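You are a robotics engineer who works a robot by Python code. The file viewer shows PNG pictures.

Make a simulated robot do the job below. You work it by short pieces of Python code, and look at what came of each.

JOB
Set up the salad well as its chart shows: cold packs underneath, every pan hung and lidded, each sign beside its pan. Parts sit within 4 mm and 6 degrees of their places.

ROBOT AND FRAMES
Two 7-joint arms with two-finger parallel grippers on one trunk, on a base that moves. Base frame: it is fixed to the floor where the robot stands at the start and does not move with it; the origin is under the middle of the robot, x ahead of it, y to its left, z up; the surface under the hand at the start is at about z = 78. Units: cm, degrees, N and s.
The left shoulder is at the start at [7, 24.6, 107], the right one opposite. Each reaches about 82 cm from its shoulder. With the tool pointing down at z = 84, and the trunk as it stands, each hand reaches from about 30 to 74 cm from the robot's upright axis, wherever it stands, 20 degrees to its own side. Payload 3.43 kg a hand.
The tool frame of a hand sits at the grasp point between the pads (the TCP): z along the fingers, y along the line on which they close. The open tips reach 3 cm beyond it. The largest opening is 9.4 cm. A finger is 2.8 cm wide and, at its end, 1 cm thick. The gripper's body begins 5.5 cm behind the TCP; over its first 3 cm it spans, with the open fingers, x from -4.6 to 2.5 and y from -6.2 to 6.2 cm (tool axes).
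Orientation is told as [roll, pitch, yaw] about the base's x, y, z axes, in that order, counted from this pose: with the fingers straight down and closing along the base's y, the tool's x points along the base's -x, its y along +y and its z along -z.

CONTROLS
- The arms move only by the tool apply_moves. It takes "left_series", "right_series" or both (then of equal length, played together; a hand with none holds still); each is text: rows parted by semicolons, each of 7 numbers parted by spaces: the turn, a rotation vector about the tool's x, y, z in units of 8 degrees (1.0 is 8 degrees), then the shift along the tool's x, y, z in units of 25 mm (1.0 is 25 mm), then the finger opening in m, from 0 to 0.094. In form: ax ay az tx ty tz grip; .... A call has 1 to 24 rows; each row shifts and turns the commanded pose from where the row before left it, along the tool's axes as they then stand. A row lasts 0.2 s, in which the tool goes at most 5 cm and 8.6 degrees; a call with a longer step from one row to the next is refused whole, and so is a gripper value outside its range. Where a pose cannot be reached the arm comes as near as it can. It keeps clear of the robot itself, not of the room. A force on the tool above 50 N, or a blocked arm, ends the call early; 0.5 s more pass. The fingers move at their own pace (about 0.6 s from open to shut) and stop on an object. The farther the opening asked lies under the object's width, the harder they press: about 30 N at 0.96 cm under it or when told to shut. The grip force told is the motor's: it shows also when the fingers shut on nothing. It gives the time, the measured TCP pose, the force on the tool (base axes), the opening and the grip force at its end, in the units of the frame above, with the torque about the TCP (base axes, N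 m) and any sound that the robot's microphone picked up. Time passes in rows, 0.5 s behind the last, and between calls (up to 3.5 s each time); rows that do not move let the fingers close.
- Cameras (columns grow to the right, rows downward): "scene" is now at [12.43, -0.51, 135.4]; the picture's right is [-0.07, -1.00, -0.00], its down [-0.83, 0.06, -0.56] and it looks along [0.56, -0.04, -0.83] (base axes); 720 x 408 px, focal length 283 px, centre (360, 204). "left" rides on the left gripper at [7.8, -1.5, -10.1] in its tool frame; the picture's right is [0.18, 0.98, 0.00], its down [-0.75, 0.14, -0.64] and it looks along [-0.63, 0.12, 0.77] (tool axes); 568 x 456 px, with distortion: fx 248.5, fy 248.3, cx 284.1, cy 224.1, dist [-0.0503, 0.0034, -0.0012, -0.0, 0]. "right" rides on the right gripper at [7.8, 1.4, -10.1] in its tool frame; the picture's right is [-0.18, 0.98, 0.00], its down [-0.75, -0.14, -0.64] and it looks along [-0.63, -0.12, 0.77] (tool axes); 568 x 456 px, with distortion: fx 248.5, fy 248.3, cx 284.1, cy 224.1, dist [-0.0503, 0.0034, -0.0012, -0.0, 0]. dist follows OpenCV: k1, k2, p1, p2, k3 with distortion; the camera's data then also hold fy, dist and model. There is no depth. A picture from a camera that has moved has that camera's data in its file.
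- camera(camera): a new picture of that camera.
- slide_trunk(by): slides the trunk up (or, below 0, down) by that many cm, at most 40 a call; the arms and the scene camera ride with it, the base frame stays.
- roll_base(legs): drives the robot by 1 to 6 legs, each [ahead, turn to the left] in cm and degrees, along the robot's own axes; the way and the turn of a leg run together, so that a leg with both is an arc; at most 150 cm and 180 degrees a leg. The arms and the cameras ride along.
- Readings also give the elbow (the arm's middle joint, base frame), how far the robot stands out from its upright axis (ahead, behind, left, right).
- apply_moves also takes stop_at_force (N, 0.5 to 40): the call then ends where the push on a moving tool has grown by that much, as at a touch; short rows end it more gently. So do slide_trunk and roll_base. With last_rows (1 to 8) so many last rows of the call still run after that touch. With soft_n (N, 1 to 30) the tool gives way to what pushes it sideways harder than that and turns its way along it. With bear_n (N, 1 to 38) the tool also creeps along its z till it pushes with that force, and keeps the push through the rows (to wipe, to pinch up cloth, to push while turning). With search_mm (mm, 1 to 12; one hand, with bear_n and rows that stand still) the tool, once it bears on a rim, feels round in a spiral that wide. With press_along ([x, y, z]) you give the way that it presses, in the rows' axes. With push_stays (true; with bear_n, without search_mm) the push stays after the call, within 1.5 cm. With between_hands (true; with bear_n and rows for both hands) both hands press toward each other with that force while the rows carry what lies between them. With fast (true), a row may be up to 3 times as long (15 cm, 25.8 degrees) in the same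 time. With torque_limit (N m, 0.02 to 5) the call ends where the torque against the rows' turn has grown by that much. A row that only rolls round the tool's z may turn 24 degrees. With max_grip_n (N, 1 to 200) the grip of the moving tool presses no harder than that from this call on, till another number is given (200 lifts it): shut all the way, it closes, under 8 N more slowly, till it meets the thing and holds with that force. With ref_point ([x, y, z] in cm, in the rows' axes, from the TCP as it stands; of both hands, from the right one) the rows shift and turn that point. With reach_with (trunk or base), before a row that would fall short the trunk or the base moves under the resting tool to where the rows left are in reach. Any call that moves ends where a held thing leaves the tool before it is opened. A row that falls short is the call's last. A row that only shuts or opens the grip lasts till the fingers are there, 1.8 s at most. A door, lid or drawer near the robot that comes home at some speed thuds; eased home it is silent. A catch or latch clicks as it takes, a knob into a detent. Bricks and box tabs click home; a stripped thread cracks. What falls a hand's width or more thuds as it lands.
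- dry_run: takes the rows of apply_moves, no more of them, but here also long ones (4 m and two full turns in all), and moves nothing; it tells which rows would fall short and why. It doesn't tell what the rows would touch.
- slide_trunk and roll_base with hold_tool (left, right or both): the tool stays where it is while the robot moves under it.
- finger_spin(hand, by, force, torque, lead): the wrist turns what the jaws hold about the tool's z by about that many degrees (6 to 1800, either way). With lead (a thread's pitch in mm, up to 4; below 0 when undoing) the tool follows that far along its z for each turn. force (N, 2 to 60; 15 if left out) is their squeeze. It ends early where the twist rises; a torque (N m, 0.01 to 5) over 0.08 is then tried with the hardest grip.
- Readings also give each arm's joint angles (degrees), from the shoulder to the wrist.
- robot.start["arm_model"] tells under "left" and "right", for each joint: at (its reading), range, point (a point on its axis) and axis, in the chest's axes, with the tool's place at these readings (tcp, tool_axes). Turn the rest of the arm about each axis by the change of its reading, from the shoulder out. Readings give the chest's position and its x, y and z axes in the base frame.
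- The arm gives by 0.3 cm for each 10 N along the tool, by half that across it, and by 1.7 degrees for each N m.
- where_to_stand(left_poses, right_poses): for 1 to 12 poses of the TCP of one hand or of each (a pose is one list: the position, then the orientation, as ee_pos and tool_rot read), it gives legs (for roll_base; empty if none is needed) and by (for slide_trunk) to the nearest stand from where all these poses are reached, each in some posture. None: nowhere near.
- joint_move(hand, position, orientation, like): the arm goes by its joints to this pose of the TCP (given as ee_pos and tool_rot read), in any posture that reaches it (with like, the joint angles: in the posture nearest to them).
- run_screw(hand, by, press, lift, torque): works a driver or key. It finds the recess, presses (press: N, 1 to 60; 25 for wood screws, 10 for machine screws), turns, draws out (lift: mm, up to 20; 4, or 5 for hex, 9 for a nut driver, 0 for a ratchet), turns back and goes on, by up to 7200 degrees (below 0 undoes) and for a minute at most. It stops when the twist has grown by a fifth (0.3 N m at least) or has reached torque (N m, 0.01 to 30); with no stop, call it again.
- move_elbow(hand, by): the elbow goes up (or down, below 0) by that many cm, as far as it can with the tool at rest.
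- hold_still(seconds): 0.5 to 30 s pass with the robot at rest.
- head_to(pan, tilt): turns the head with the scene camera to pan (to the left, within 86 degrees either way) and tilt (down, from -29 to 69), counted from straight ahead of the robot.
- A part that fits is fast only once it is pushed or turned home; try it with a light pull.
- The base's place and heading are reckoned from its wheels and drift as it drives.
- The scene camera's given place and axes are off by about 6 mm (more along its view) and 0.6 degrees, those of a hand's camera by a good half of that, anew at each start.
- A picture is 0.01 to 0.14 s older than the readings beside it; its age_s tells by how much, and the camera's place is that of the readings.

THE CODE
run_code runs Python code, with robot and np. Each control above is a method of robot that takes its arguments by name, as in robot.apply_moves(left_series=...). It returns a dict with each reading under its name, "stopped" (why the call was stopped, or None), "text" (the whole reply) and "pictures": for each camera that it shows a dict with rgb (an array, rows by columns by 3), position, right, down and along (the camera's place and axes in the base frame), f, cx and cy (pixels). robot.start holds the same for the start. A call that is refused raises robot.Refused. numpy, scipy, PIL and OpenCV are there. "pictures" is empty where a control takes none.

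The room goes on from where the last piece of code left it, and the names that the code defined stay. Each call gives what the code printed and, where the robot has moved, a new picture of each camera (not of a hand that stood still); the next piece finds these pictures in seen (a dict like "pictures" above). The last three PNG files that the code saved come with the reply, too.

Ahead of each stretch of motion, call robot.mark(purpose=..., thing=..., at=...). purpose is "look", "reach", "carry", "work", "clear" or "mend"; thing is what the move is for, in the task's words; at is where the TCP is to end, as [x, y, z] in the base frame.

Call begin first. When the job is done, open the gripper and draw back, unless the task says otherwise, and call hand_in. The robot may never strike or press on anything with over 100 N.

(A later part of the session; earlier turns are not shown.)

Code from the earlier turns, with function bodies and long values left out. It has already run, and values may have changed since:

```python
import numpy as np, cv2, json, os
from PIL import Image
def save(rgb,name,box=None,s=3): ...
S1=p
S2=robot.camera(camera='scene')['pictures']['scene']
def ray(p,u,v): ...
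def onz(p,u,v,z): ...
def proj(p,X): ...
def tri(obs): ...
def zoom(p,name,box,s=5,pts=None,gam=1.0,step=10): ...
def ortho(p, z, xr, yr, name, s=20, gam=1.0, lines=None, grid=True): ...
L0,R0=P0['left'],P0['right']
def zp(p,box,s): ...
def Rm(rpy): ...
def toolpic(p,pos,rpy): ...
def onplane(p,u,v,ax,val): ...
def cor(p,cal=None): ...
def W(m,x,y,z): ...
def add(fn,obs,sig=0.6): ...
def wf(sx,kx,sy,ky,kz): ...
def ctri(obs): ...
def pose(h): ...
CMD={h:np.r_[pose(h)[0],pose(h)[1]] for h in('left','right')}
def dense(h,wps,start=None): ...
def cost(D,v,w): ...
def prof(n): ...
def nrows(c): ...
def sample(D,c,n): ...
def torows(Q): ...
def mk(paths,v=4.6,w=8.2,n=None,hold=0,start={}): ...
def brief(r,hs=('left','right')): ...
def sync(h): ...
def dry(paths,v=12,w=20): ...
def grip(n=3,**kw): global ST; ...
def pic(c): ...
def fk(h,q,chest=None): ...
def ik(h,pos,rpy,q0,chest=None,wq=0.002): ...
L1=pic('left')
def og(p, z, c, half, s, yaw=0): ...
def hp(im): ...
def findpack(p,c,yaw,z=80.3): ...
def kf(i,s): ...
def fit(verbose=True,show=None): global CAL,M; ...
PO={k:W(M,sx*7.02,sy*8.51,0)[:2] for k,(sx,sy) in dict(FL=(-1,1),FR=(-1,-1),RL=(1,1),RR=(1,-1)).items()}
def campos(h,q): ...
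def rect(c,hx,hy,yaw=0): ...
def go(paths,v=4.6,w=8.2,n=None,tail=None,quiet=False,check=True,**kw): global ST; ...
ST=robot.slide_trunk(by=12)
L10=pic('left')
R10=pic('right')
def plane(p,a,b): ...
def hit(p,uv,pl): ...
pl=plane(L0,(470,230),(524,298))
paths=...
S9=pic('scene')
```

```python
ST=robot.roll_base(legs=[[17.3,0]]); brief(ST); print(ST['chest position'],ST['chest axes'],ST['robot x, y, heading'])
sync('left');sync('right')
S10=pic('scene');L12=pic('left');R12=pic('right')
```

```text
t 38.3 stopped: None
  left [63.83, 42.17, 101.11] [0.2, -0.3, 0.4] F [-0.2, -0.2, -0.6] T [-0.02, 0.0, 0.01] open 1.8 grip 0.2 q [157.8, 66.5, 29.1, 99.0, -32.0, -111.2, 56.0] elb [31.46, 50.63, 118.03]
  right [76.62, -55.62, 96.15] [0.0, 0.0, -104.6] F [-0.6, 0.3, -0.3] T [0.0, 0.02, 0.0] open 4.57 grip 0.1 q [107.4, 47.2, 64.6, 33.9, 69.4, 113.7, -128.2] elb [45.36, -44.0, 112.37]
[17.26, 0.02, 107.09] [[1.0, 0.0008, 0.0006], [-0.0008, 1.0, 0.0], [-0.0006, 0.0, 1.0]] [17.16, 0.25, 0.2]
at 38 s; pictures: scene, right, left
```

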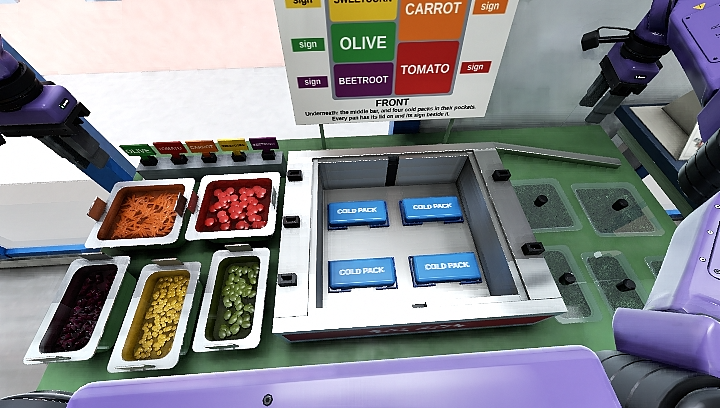

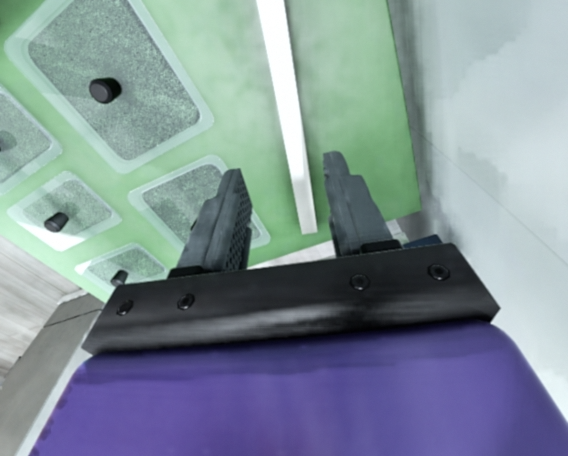

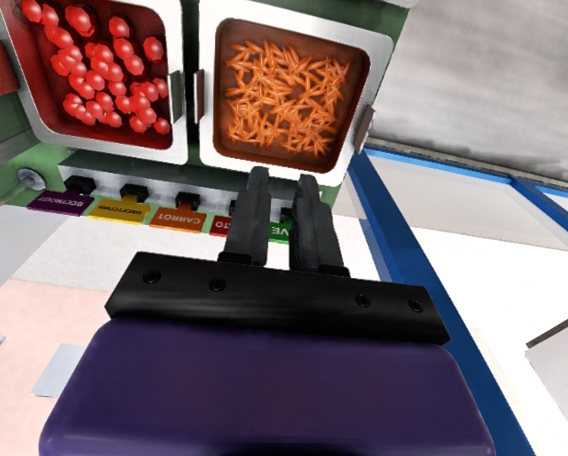

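```python
PKW={}
for k in PO:
    out=[]
    for p in(S9,S10):
        sc,cc,a,l,uv=findpack(p,PO[k],0,80.8); out.append(cc[:2]); print(k,round(sc,2),cc.round(2),round(a,1),round(l,2),end=' | ')
    PKW[k]=out[0]; print((out[1]-out[0]).round(2))
a=ortho(cor(S9),88.7,(33,77),(-37,15),None,s=16); b=ortho(cor(S10),88.7,(33,77),(-37,15),None,s=16)
Image.fromarray(np.hstack([a,b])).save('a.png')
zoom(S10,'b.png',(480,125,640,185),10)
a=ortho(cor(R12),79.6,(68,84),(-74,-36),None,s=40); b=ortho(cor(S10),79.6,(68,84),(-74,-36),None,s=40)
Image.fromarray(np.vstack([a,b])).save('c.png')
```

```text
FL 0.85 [47.83 -2.73 80.8 ] -0.1 6.98 | FL 0.91 [47.72 -2.64 80.8 ] 0.2 6.98 | [-0.11  0.09]
FR 0.86 [ 47.79 -19.85  80.8 ] -0.4 6.96 | FR 0.9 [ 47.69 -19.79  80.8 ] 0.0 7.0 | [-0.1   0.06]
RL 0.82 [61.84 -2.68 80.8 ] -0.2 6.94 | RL 0.88 [61.77 -2.56 80.8 ] -0.2 6.98 | [-0.07  0.12]
RR 0.83 [ 61.8  -19.79  80.8 ] -0.2 6.97 | RR 0.88 [ 61.76 -19.72  80.8 ] -0.3 6.98 | [-0.04  0.07]
at 38 s; pictures: a.png, b.png, c.png
```

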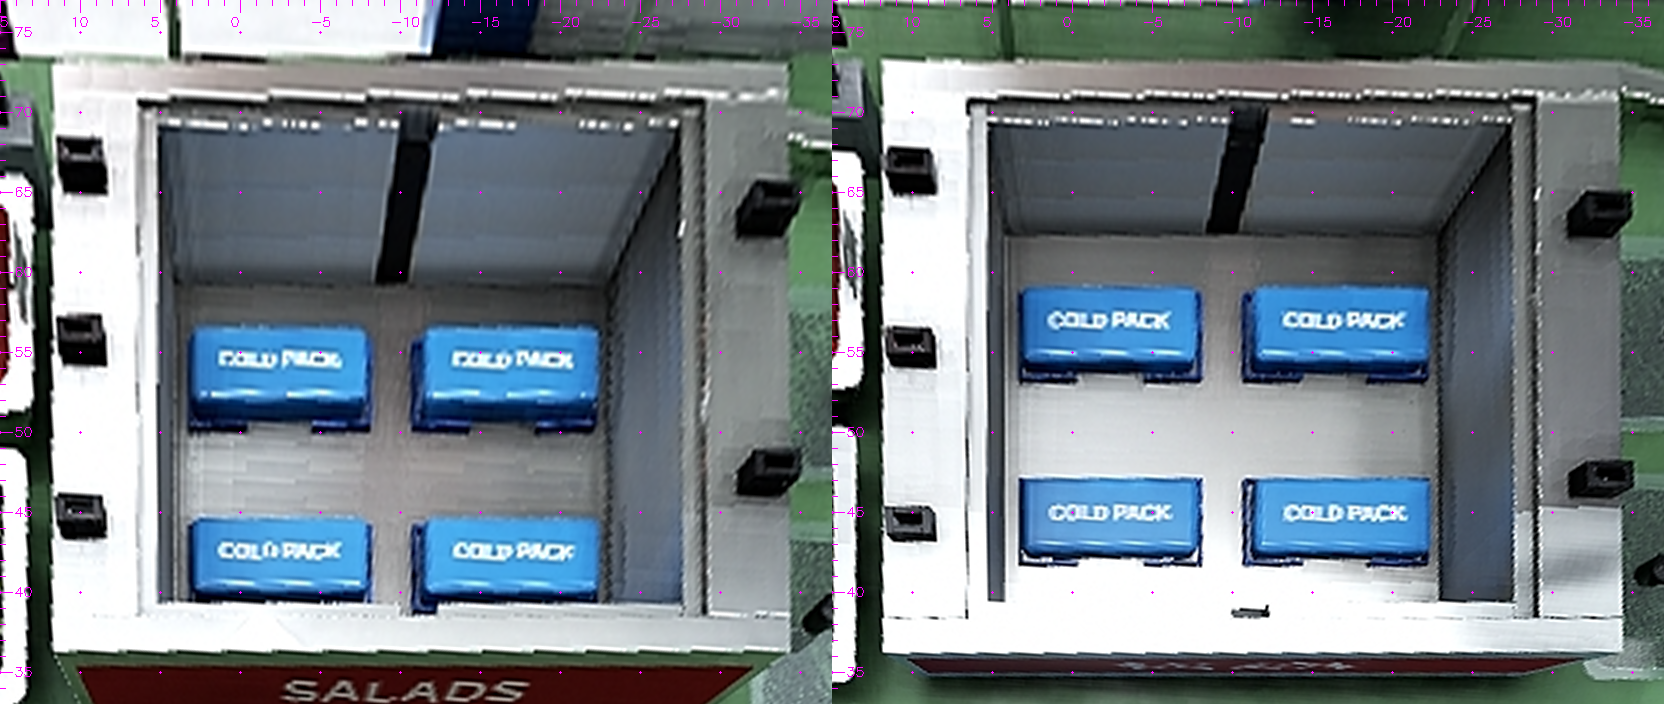

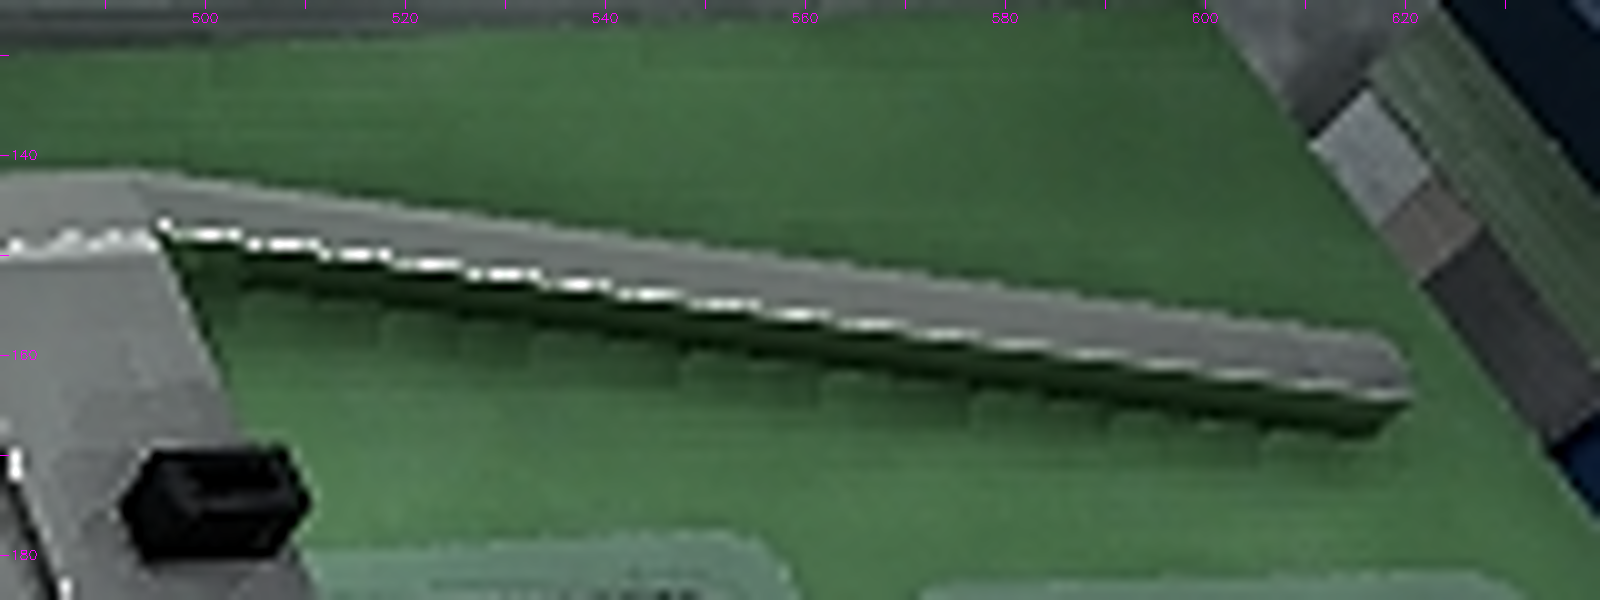

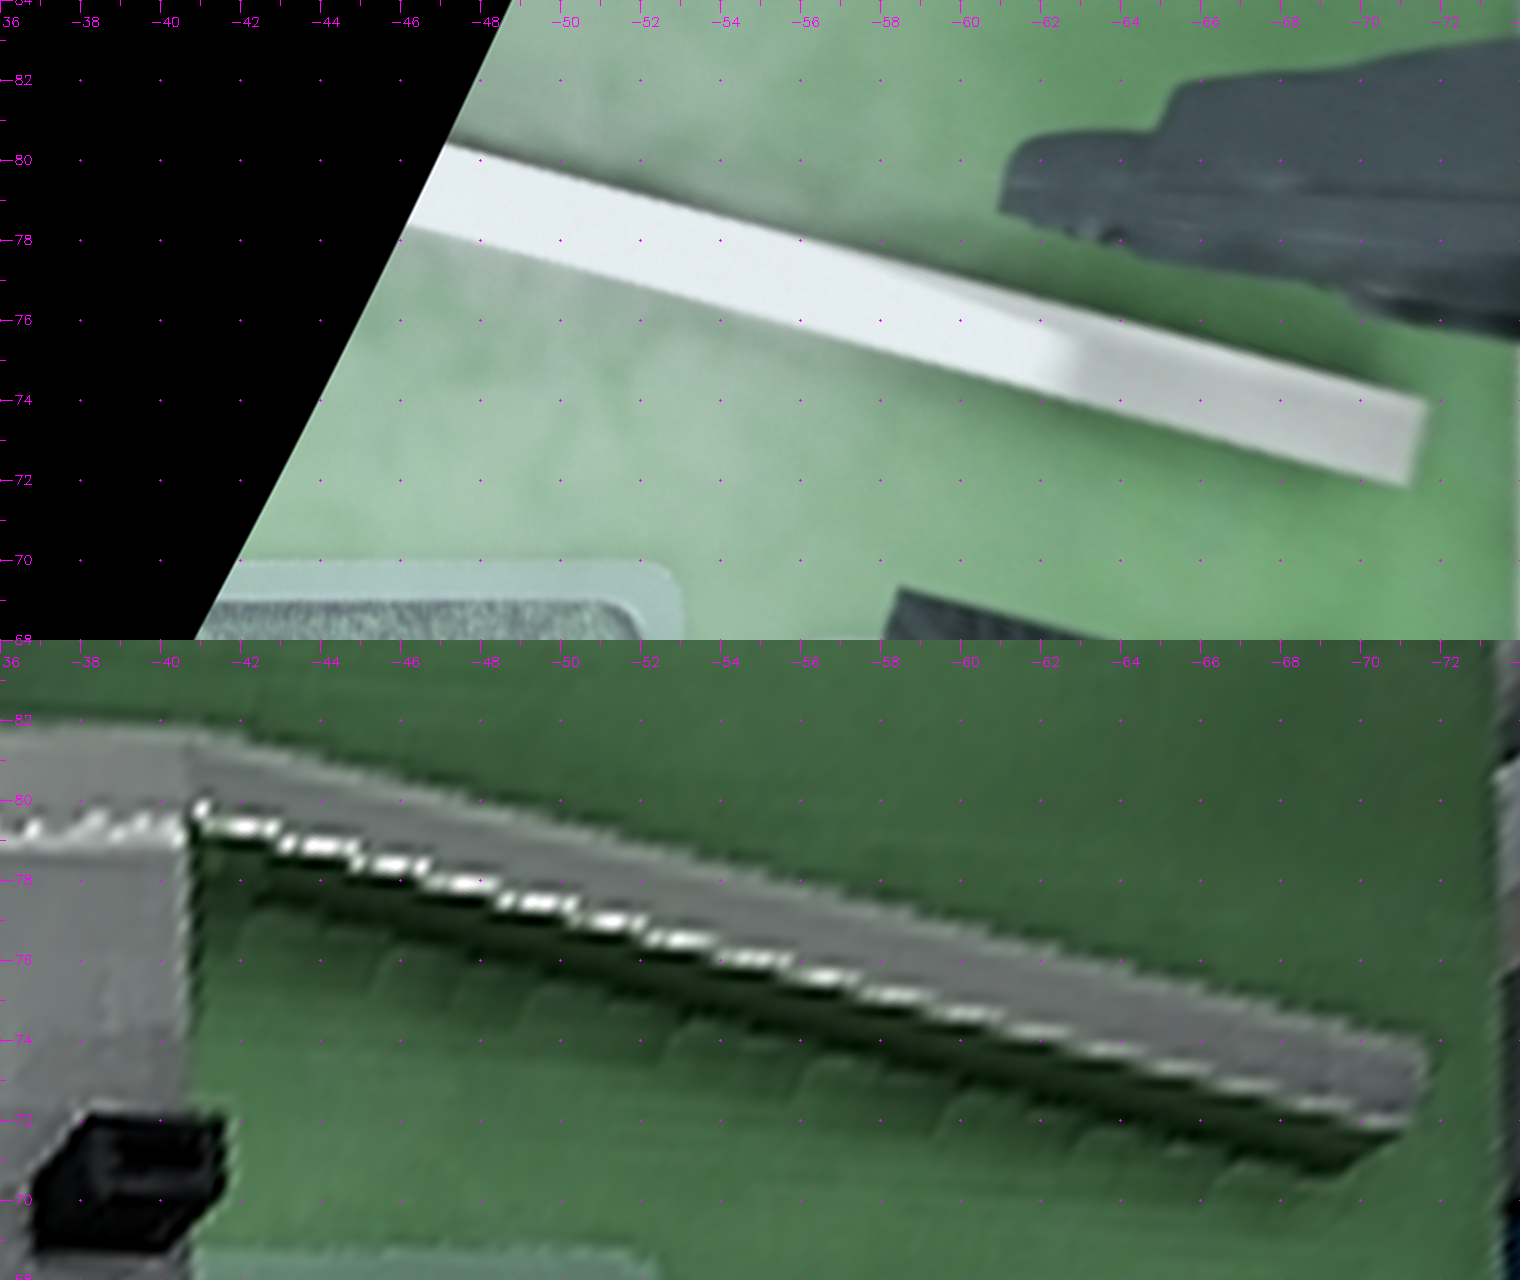

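```python
r=go({'right':[([77.0,-55.98,87],[0,0,-104.7],0.042,2),([77.0,-55.98,81.4],)]},v=4,tail=[None,None,0.005,0.005])
R13=pic('right'); S11=pic('scene')
ortho(cor(R13),79.6,(72,82),(-64,-46),'a.png',s=60)
```

```text
right rows 9 err [0.03 0.06 0.04]
t 40.4 stopped: None
  right [77.03, -55.92, 81.44] [0.0, 0.1, -104.6] F [1.1, -0.1, 0.4] T [0.01, -0.03, 0.02] open 2.16 grip 30.0 q [88.4, 45.5, 71.0, 29.2, 78.6, 95.0, -121.7] elb [46.75, -43.46, 105.76]
  >> right joints allow a turn about the tool's z of: [290.0, -50.0]
at 40 s; pictures: scene, right, a.png
```

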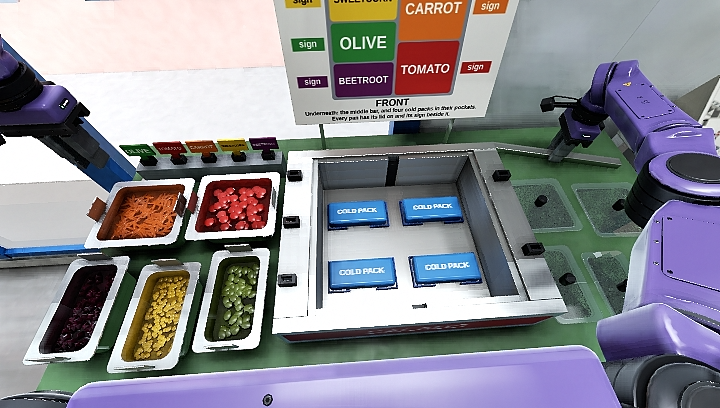

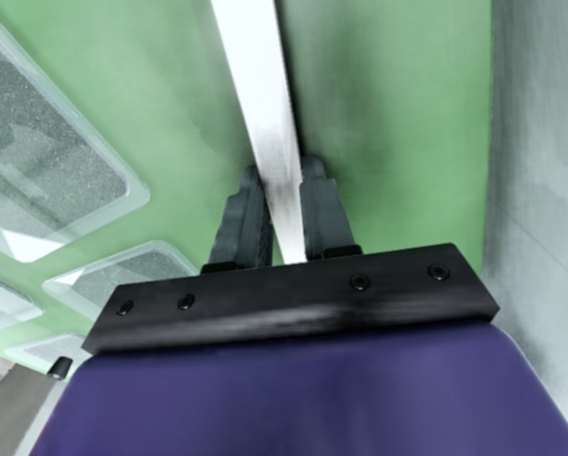

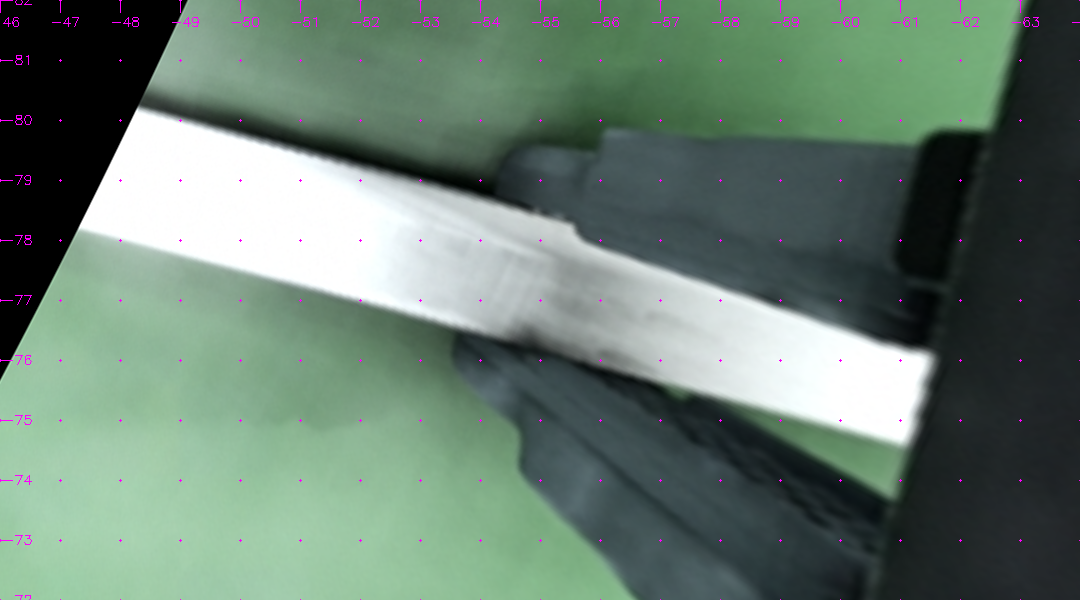

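```python
ims=[ortho(cor(L10),88.1,(36,42),(-15,-8),None,s=110,gam=0.8),ortho(cor(L10),86.5,(36,42),(-15,-8),None,s=110,gam=0.6)]
ims2=[ortho(cor(L1),88.1,(67,73),(-15,-8),None,s=110,gam=0.6),ortho(cor(L0),88.1,(67,73),(-15,-8),None,s=110,gam=0.6)]
Image.fromarray(np.vstack([np.hstack(ims),np.hstack(ims2)])).save('a.png')
zoom(L10,'b.png',(370,0,568,150),8,gam=0.6)
```

```text
at 40 s; pictures: a.png, b.png
```

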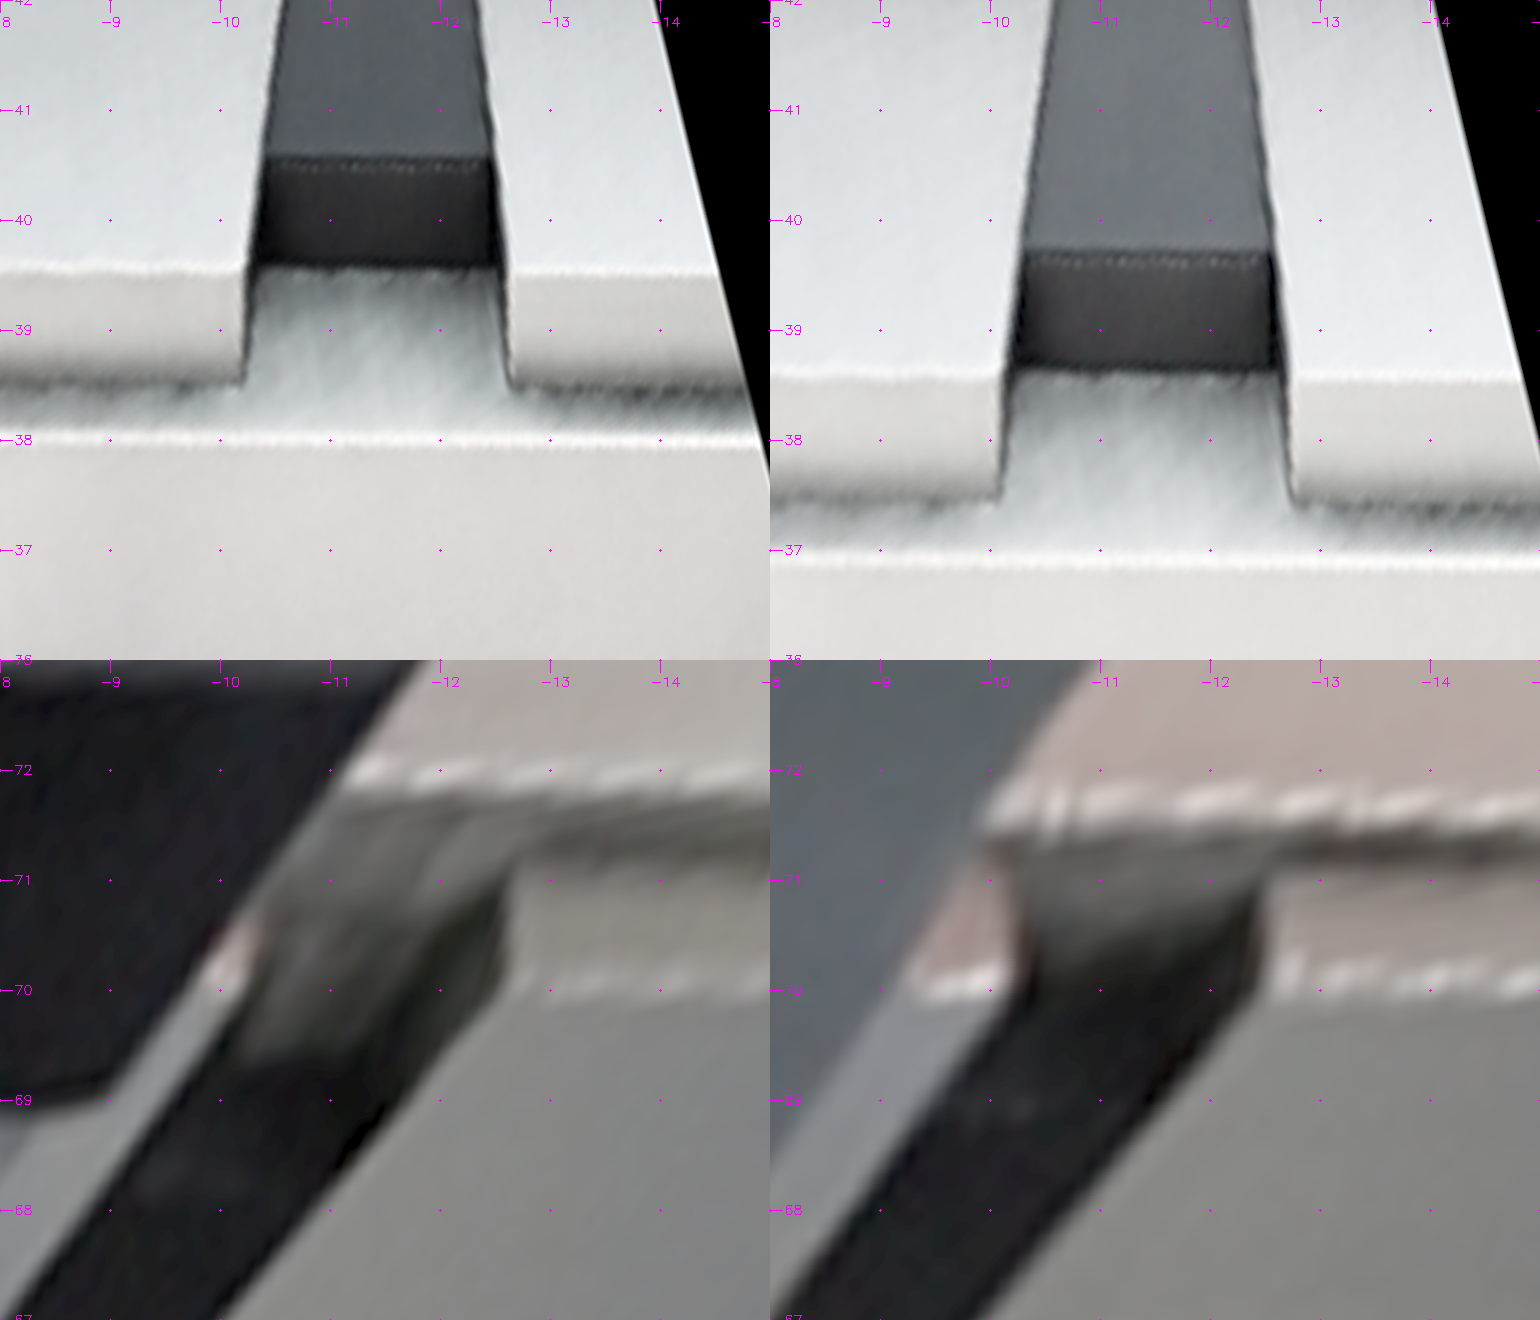

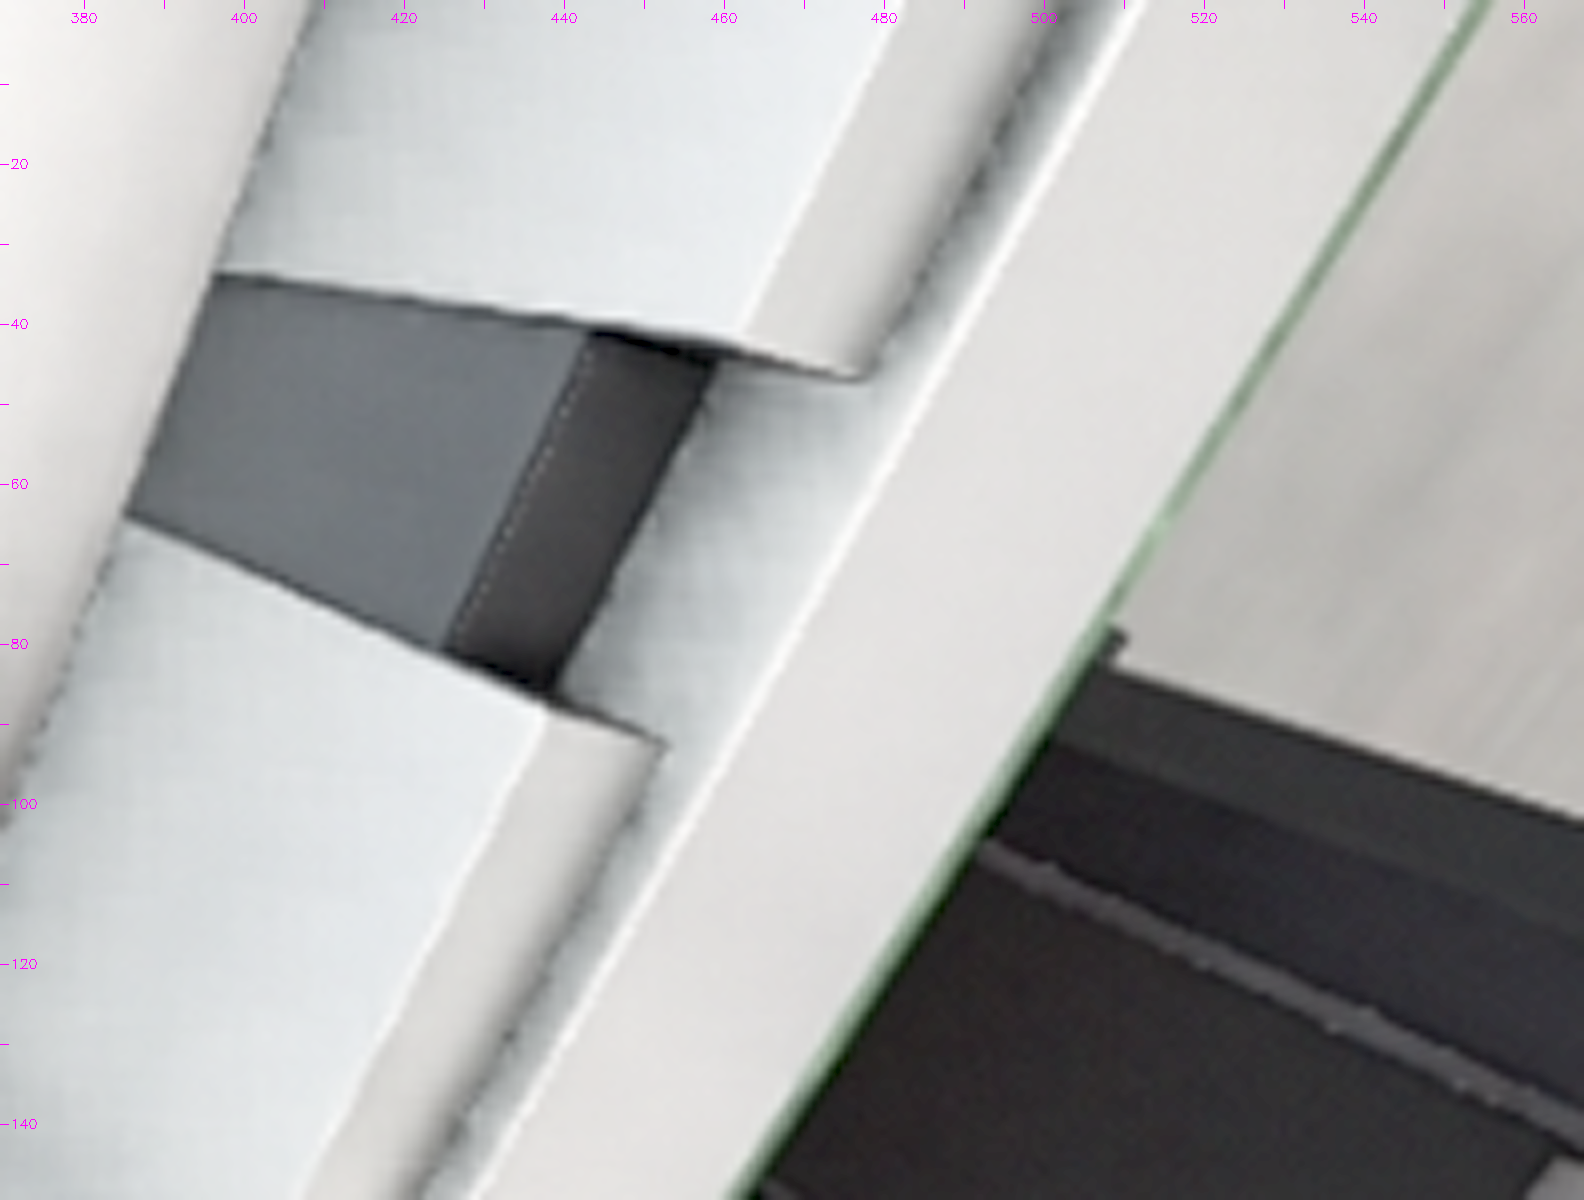

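```python
robot.mark(purpose="carry", thing="the middle bar", at=[54.7,-11.35,89.9])
paths={'right':[([76.8,-55.9,85],None,None,2),([70,-54.5,96.5],[0,0,-100],None,5),([57,-38,96.8],[0,0,-55],None,8),([54.72,-11.35,96],[0,0,0],None,2),([54.72,-11.35,92.7],)]}
Q=mk(paths,4.0,7.5); print(Q['right'][:,[0,1,2,5]].round(1).tolist())
r=go(paths,4.0,7.5)
R14=pic('right'); S12=pic('scene')
zoom(S12,'a.png',(370,140,480,330),8)
```

```text
[[77.0, -56.0, 81.4, -104.7], [76.9, -55.9, 83.1, -104.7], [76.0, -55.7, 86.3, -104.2], [74.1, -55.3, 89.6, -102.8], [72.1, -54.9, 93.0, -101.4], [69.6, -53.5, 95.6, -97.3], [67.2, -50.9, 96.6, -90.2], [65.1, -48.2, 96.6, -82.9], [63.0, -45.6, 96.7, -75.6], [60.9, -42.8, 96.7, -68.3], [59.2, -40.0, 96.7, -61.0], [57.8, -36.9, 96.7, -53.7], [56.9, -33.7, 96.7, -46.4], [56.3, -30.3, 96.6, -39.1], [56.0, -26.7, 96.5, -31.8], [55.7, -23.2, 96.4, -24.5], [55.4, -19.7, 96.2, -17.2], [55.1, -16.1, 96.1, -9.9], [54.8, -12.6, 96.0, -2.6], [54.7, -11.4, 93.9, 0.0], [54.7, -11.4, 92.7, 0.0]]
right rows 20 err [0.14 0.12 0.01]
t 45.0 stopped: None
  right [54.86, -11.23, 92.71] [0.0, -0.2, -0.1] F [-0.1, -0.4, -1.6] T [0.0, 0.0, -0.03] open 2.16 grip 30.0 q [114.6, 45.4, 74.1, 126.7, 75.1, 97.7, -131.9] elb [45.09, -43.44, 115.84]
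  >> right joints allow a turn about the tool's z of: [340.0, -40.0]
at 45 s; pictures: scene, right, a.png
```

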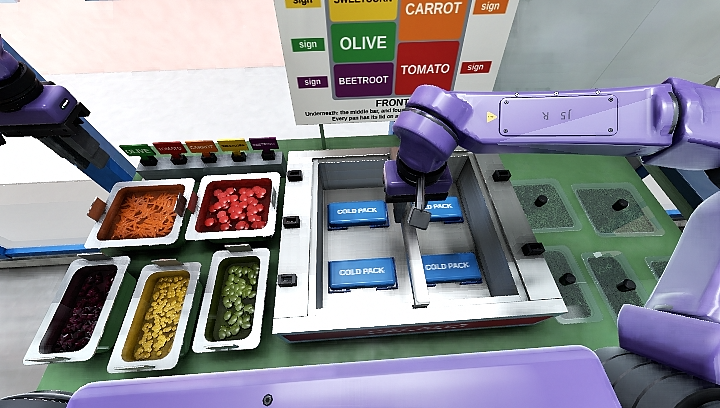

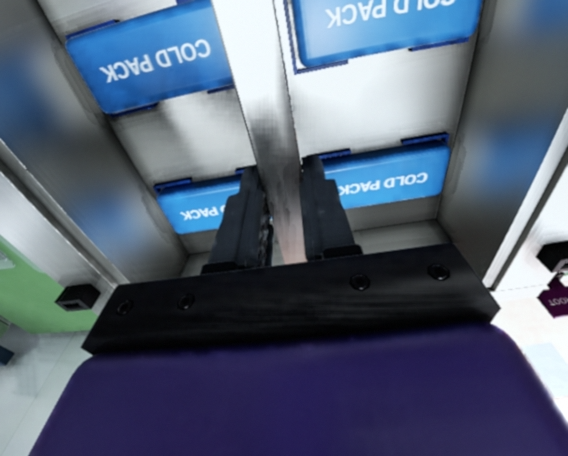

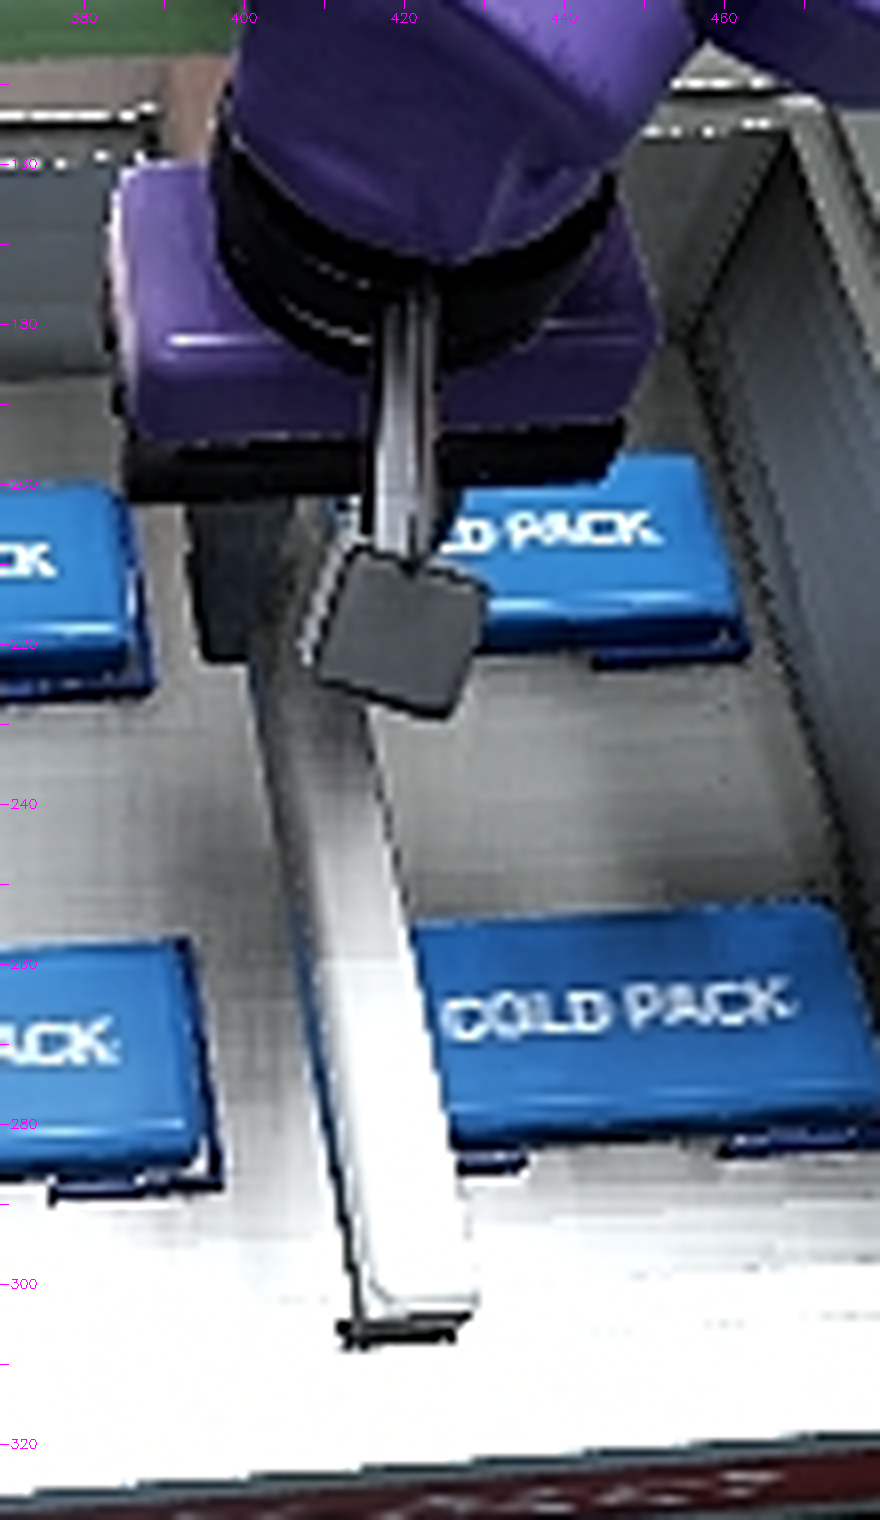

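```python
cy=-11.33
a=ortho(cor(R14),90.9,(45,63),(-15,-8),None,s=70,lines=[[(45,cy+1.1),(63,cy+1.1)],[(45,cy-1.1),(63,cy-1.1)]],gam=1.0)
b=ortho(cor(R14),79.15,(45,63),(-20,-3),None,s=70,lines=[rect(PO[k],3.25,6.95) for k in PO],gam=1.0)
Image.fromarray(np.hstack([a,b])).save('a.png')
ims=[ortho(cor(S12),z,(36,44),(-15,-8),None,s=70,gam=2.5,lines=[rect((54.75,cy),16.25,1.2)]) for z in(90.9,89.3)]+[ortho(cor(S10),z,(36,44),(-15,-8),None,s=70,gam=2.5,lines=[rect((54.75,cy),16.25,1.2)]) for z in(86.5,)]
ims2=[ortho(cor(S12),z,(66,74),(-15,-8),None,s=70,gam=0.8,lines=[rect((54.75,cy),16.25,1.2)]) for z in(90.9,89.3)]+[ortho(cor(S10),z,(66,74),(-15,-8),None,s=70,gam=0.8,lines=[rect((54.75,cy),16.25,1.2)]) for z in(88.1,)]
Image.fromarray(np.vstack([np.hstack(ims2),np.hstack(ims)])).save('b.png')
sc,cc,a,l,uv=findpack(R14,PO['FR'],0,80.8); print(sc,cc,a,l,PKW['FR'])
```

```text
0.9826769057127241 [ 47.56342862 -19.88949729  80.8       ] 0.045668350100681876 7.042727680995959 [ 47.78685135 -19.85220682]
at 45 s; pictures: a.png, b.png
```

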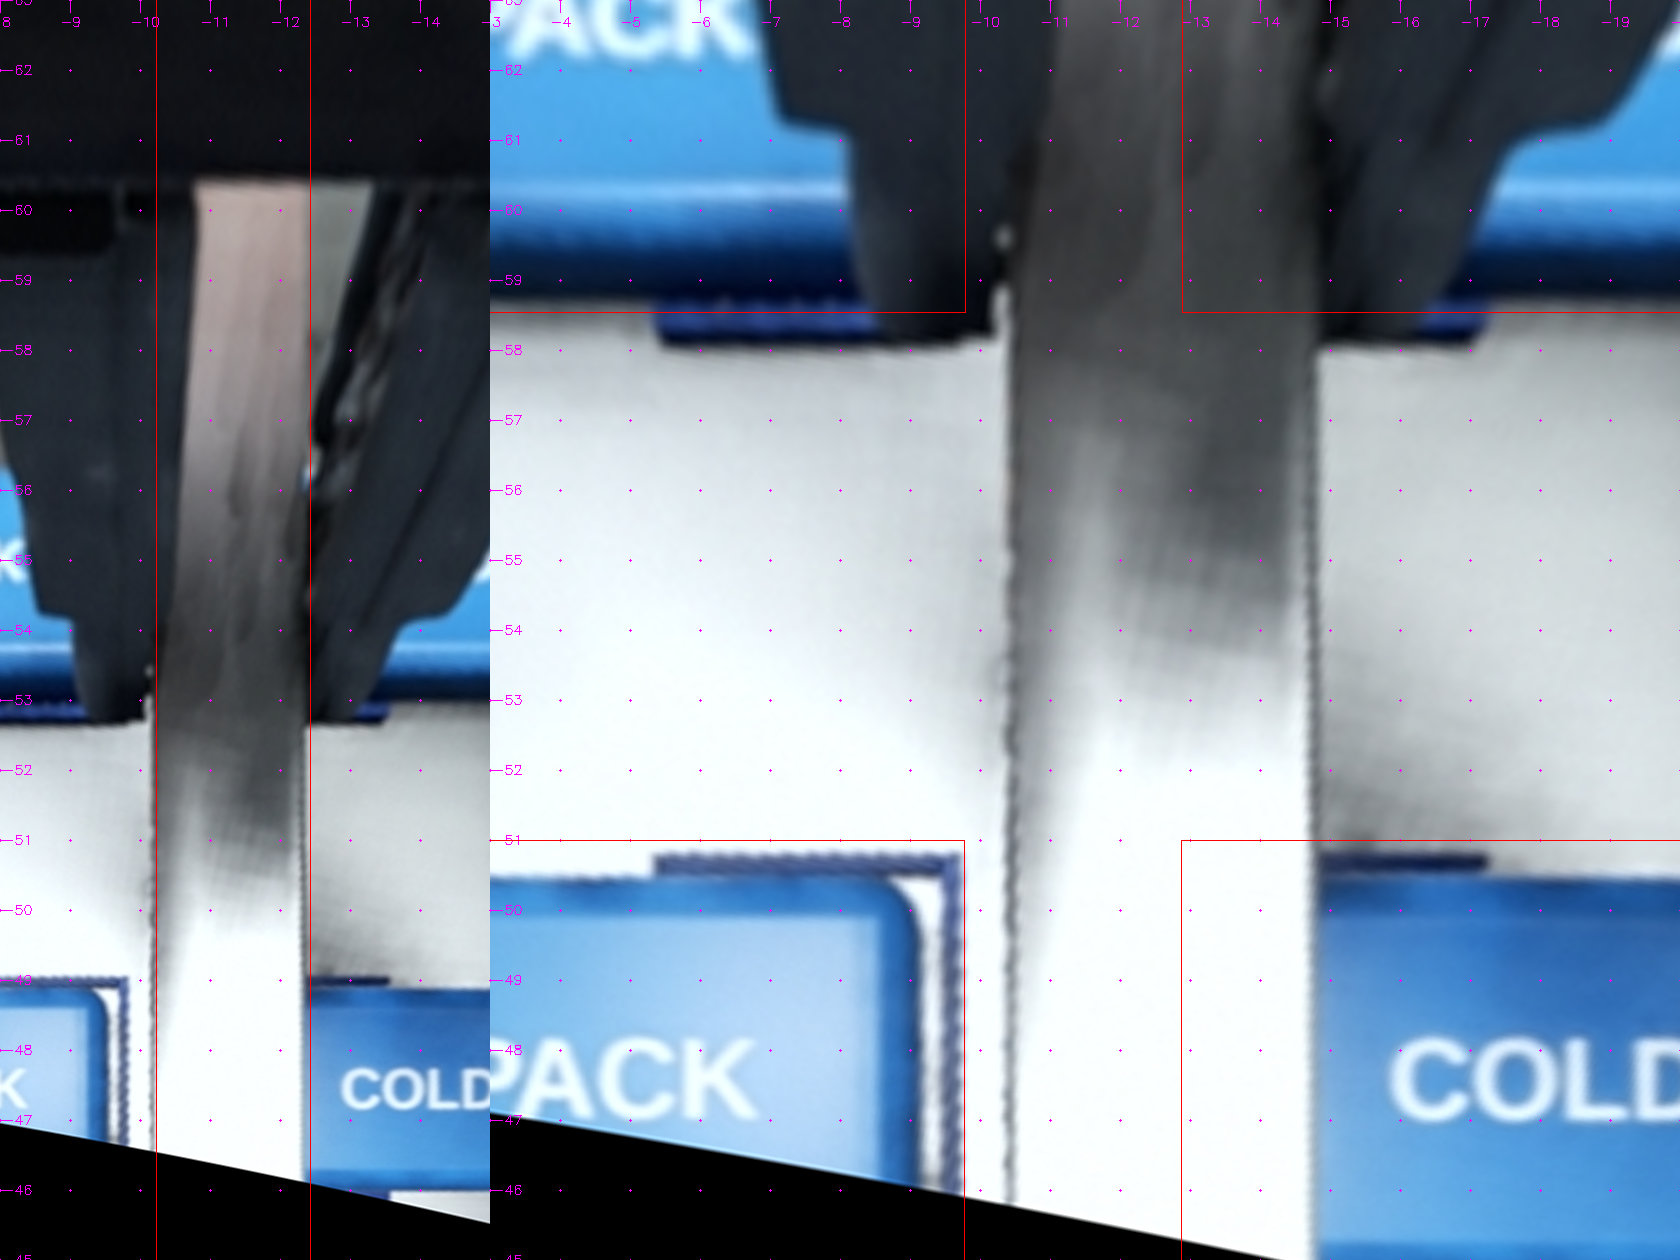

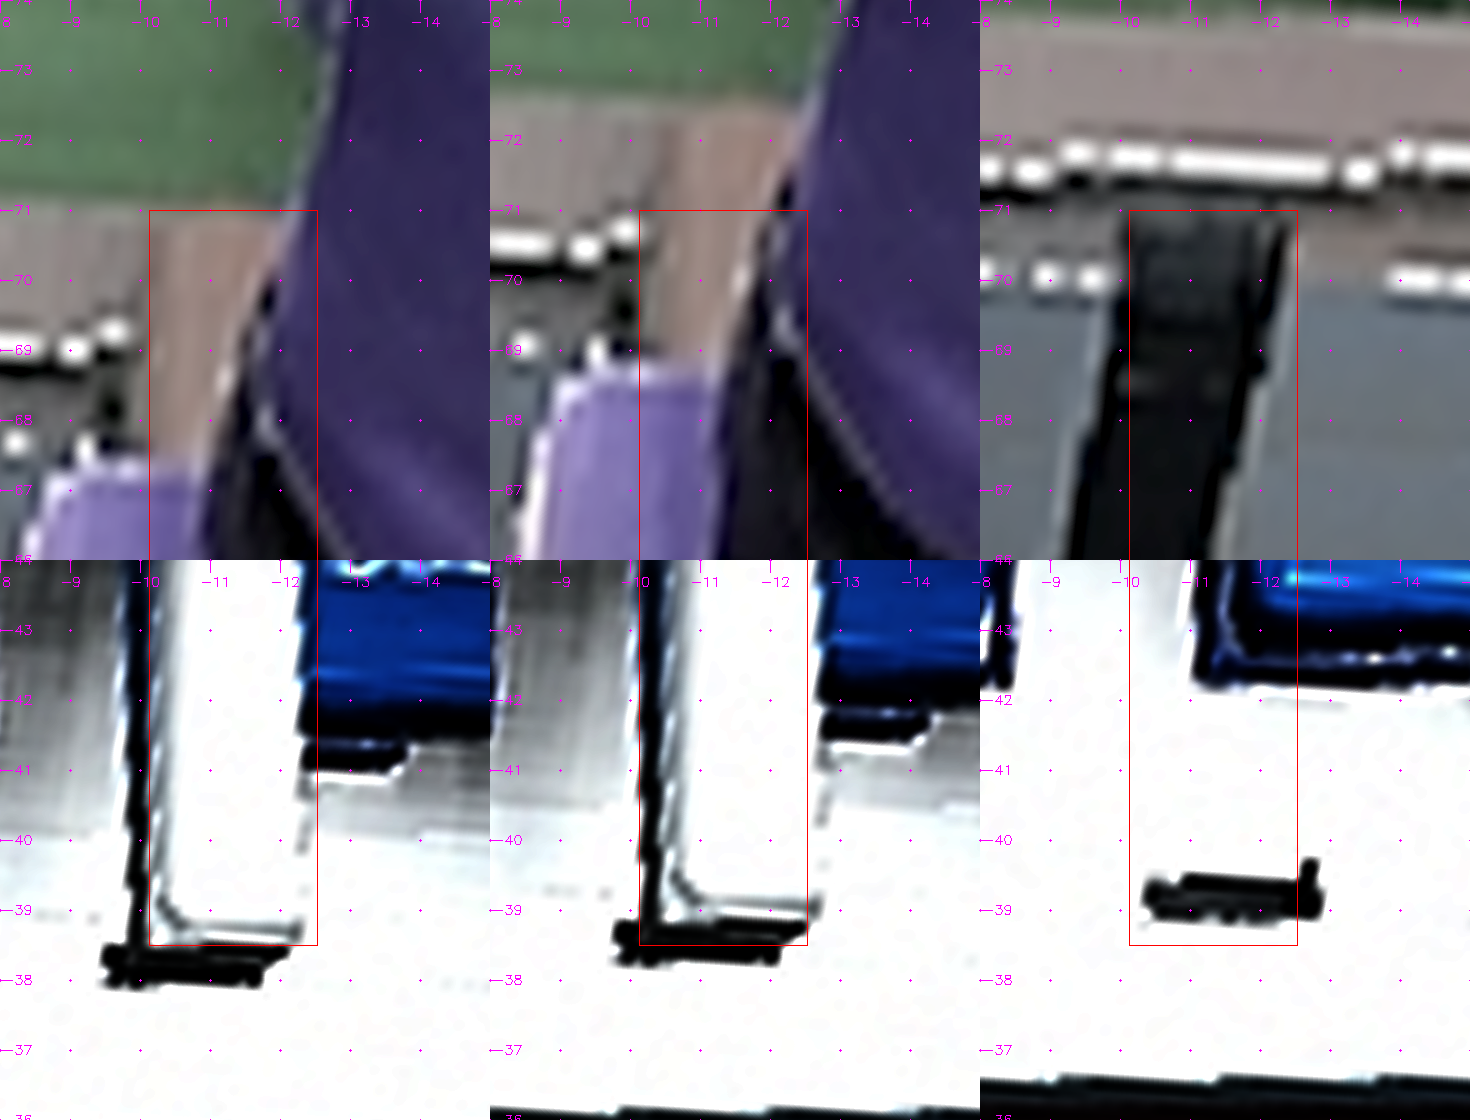

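```python
print((R14['position']-Rm(R14['tcp'][1])@np.array([7.82,1.42,-10.1])).round(2))
c=CMD['right'][:3]+[-0.1,-0.05,0]
r=go({'right':[([c[0],c[1],92.4],None,None,0.1),([c[0],c[1],89.6],)]},n=11,stop_at_force=4)
R15=pic('right'); S13=pic('scene')
zoom(S13,'a.png',(370,140,480,330),8)
```

```text
[ 54.75 -11.27  92.73]
right rows 11 err [0.33 0.13 0.4 ]
t 47.7 stopped: stopped in row 11 (right hand): the force on the tool changed by as much as was asked; the commanded pose now lies on the row's line, as far along as the tool got
  right [54.95, -11.27, 90.0] [0.1, -0.2, -0.1] F [0.2, -0.1, -2.8] T [0.0, -0.01, 0.04] open 2.16 grip 30.0 q [112.0, 45.1, 71.9, 127.1, 72.6, 94.5, -129.8] elb [45.42, -42.75, 114.74]
  >> right joints allow a turn about the tool's z of: [350.0, -40.0]
  >> stopped in row 11 (right hand): the force on the tool changed by as much as was asked; the commanded pose now lies on the row's line, as far along as the tool got
at 48 s; pictures: scene, right, a.png
```

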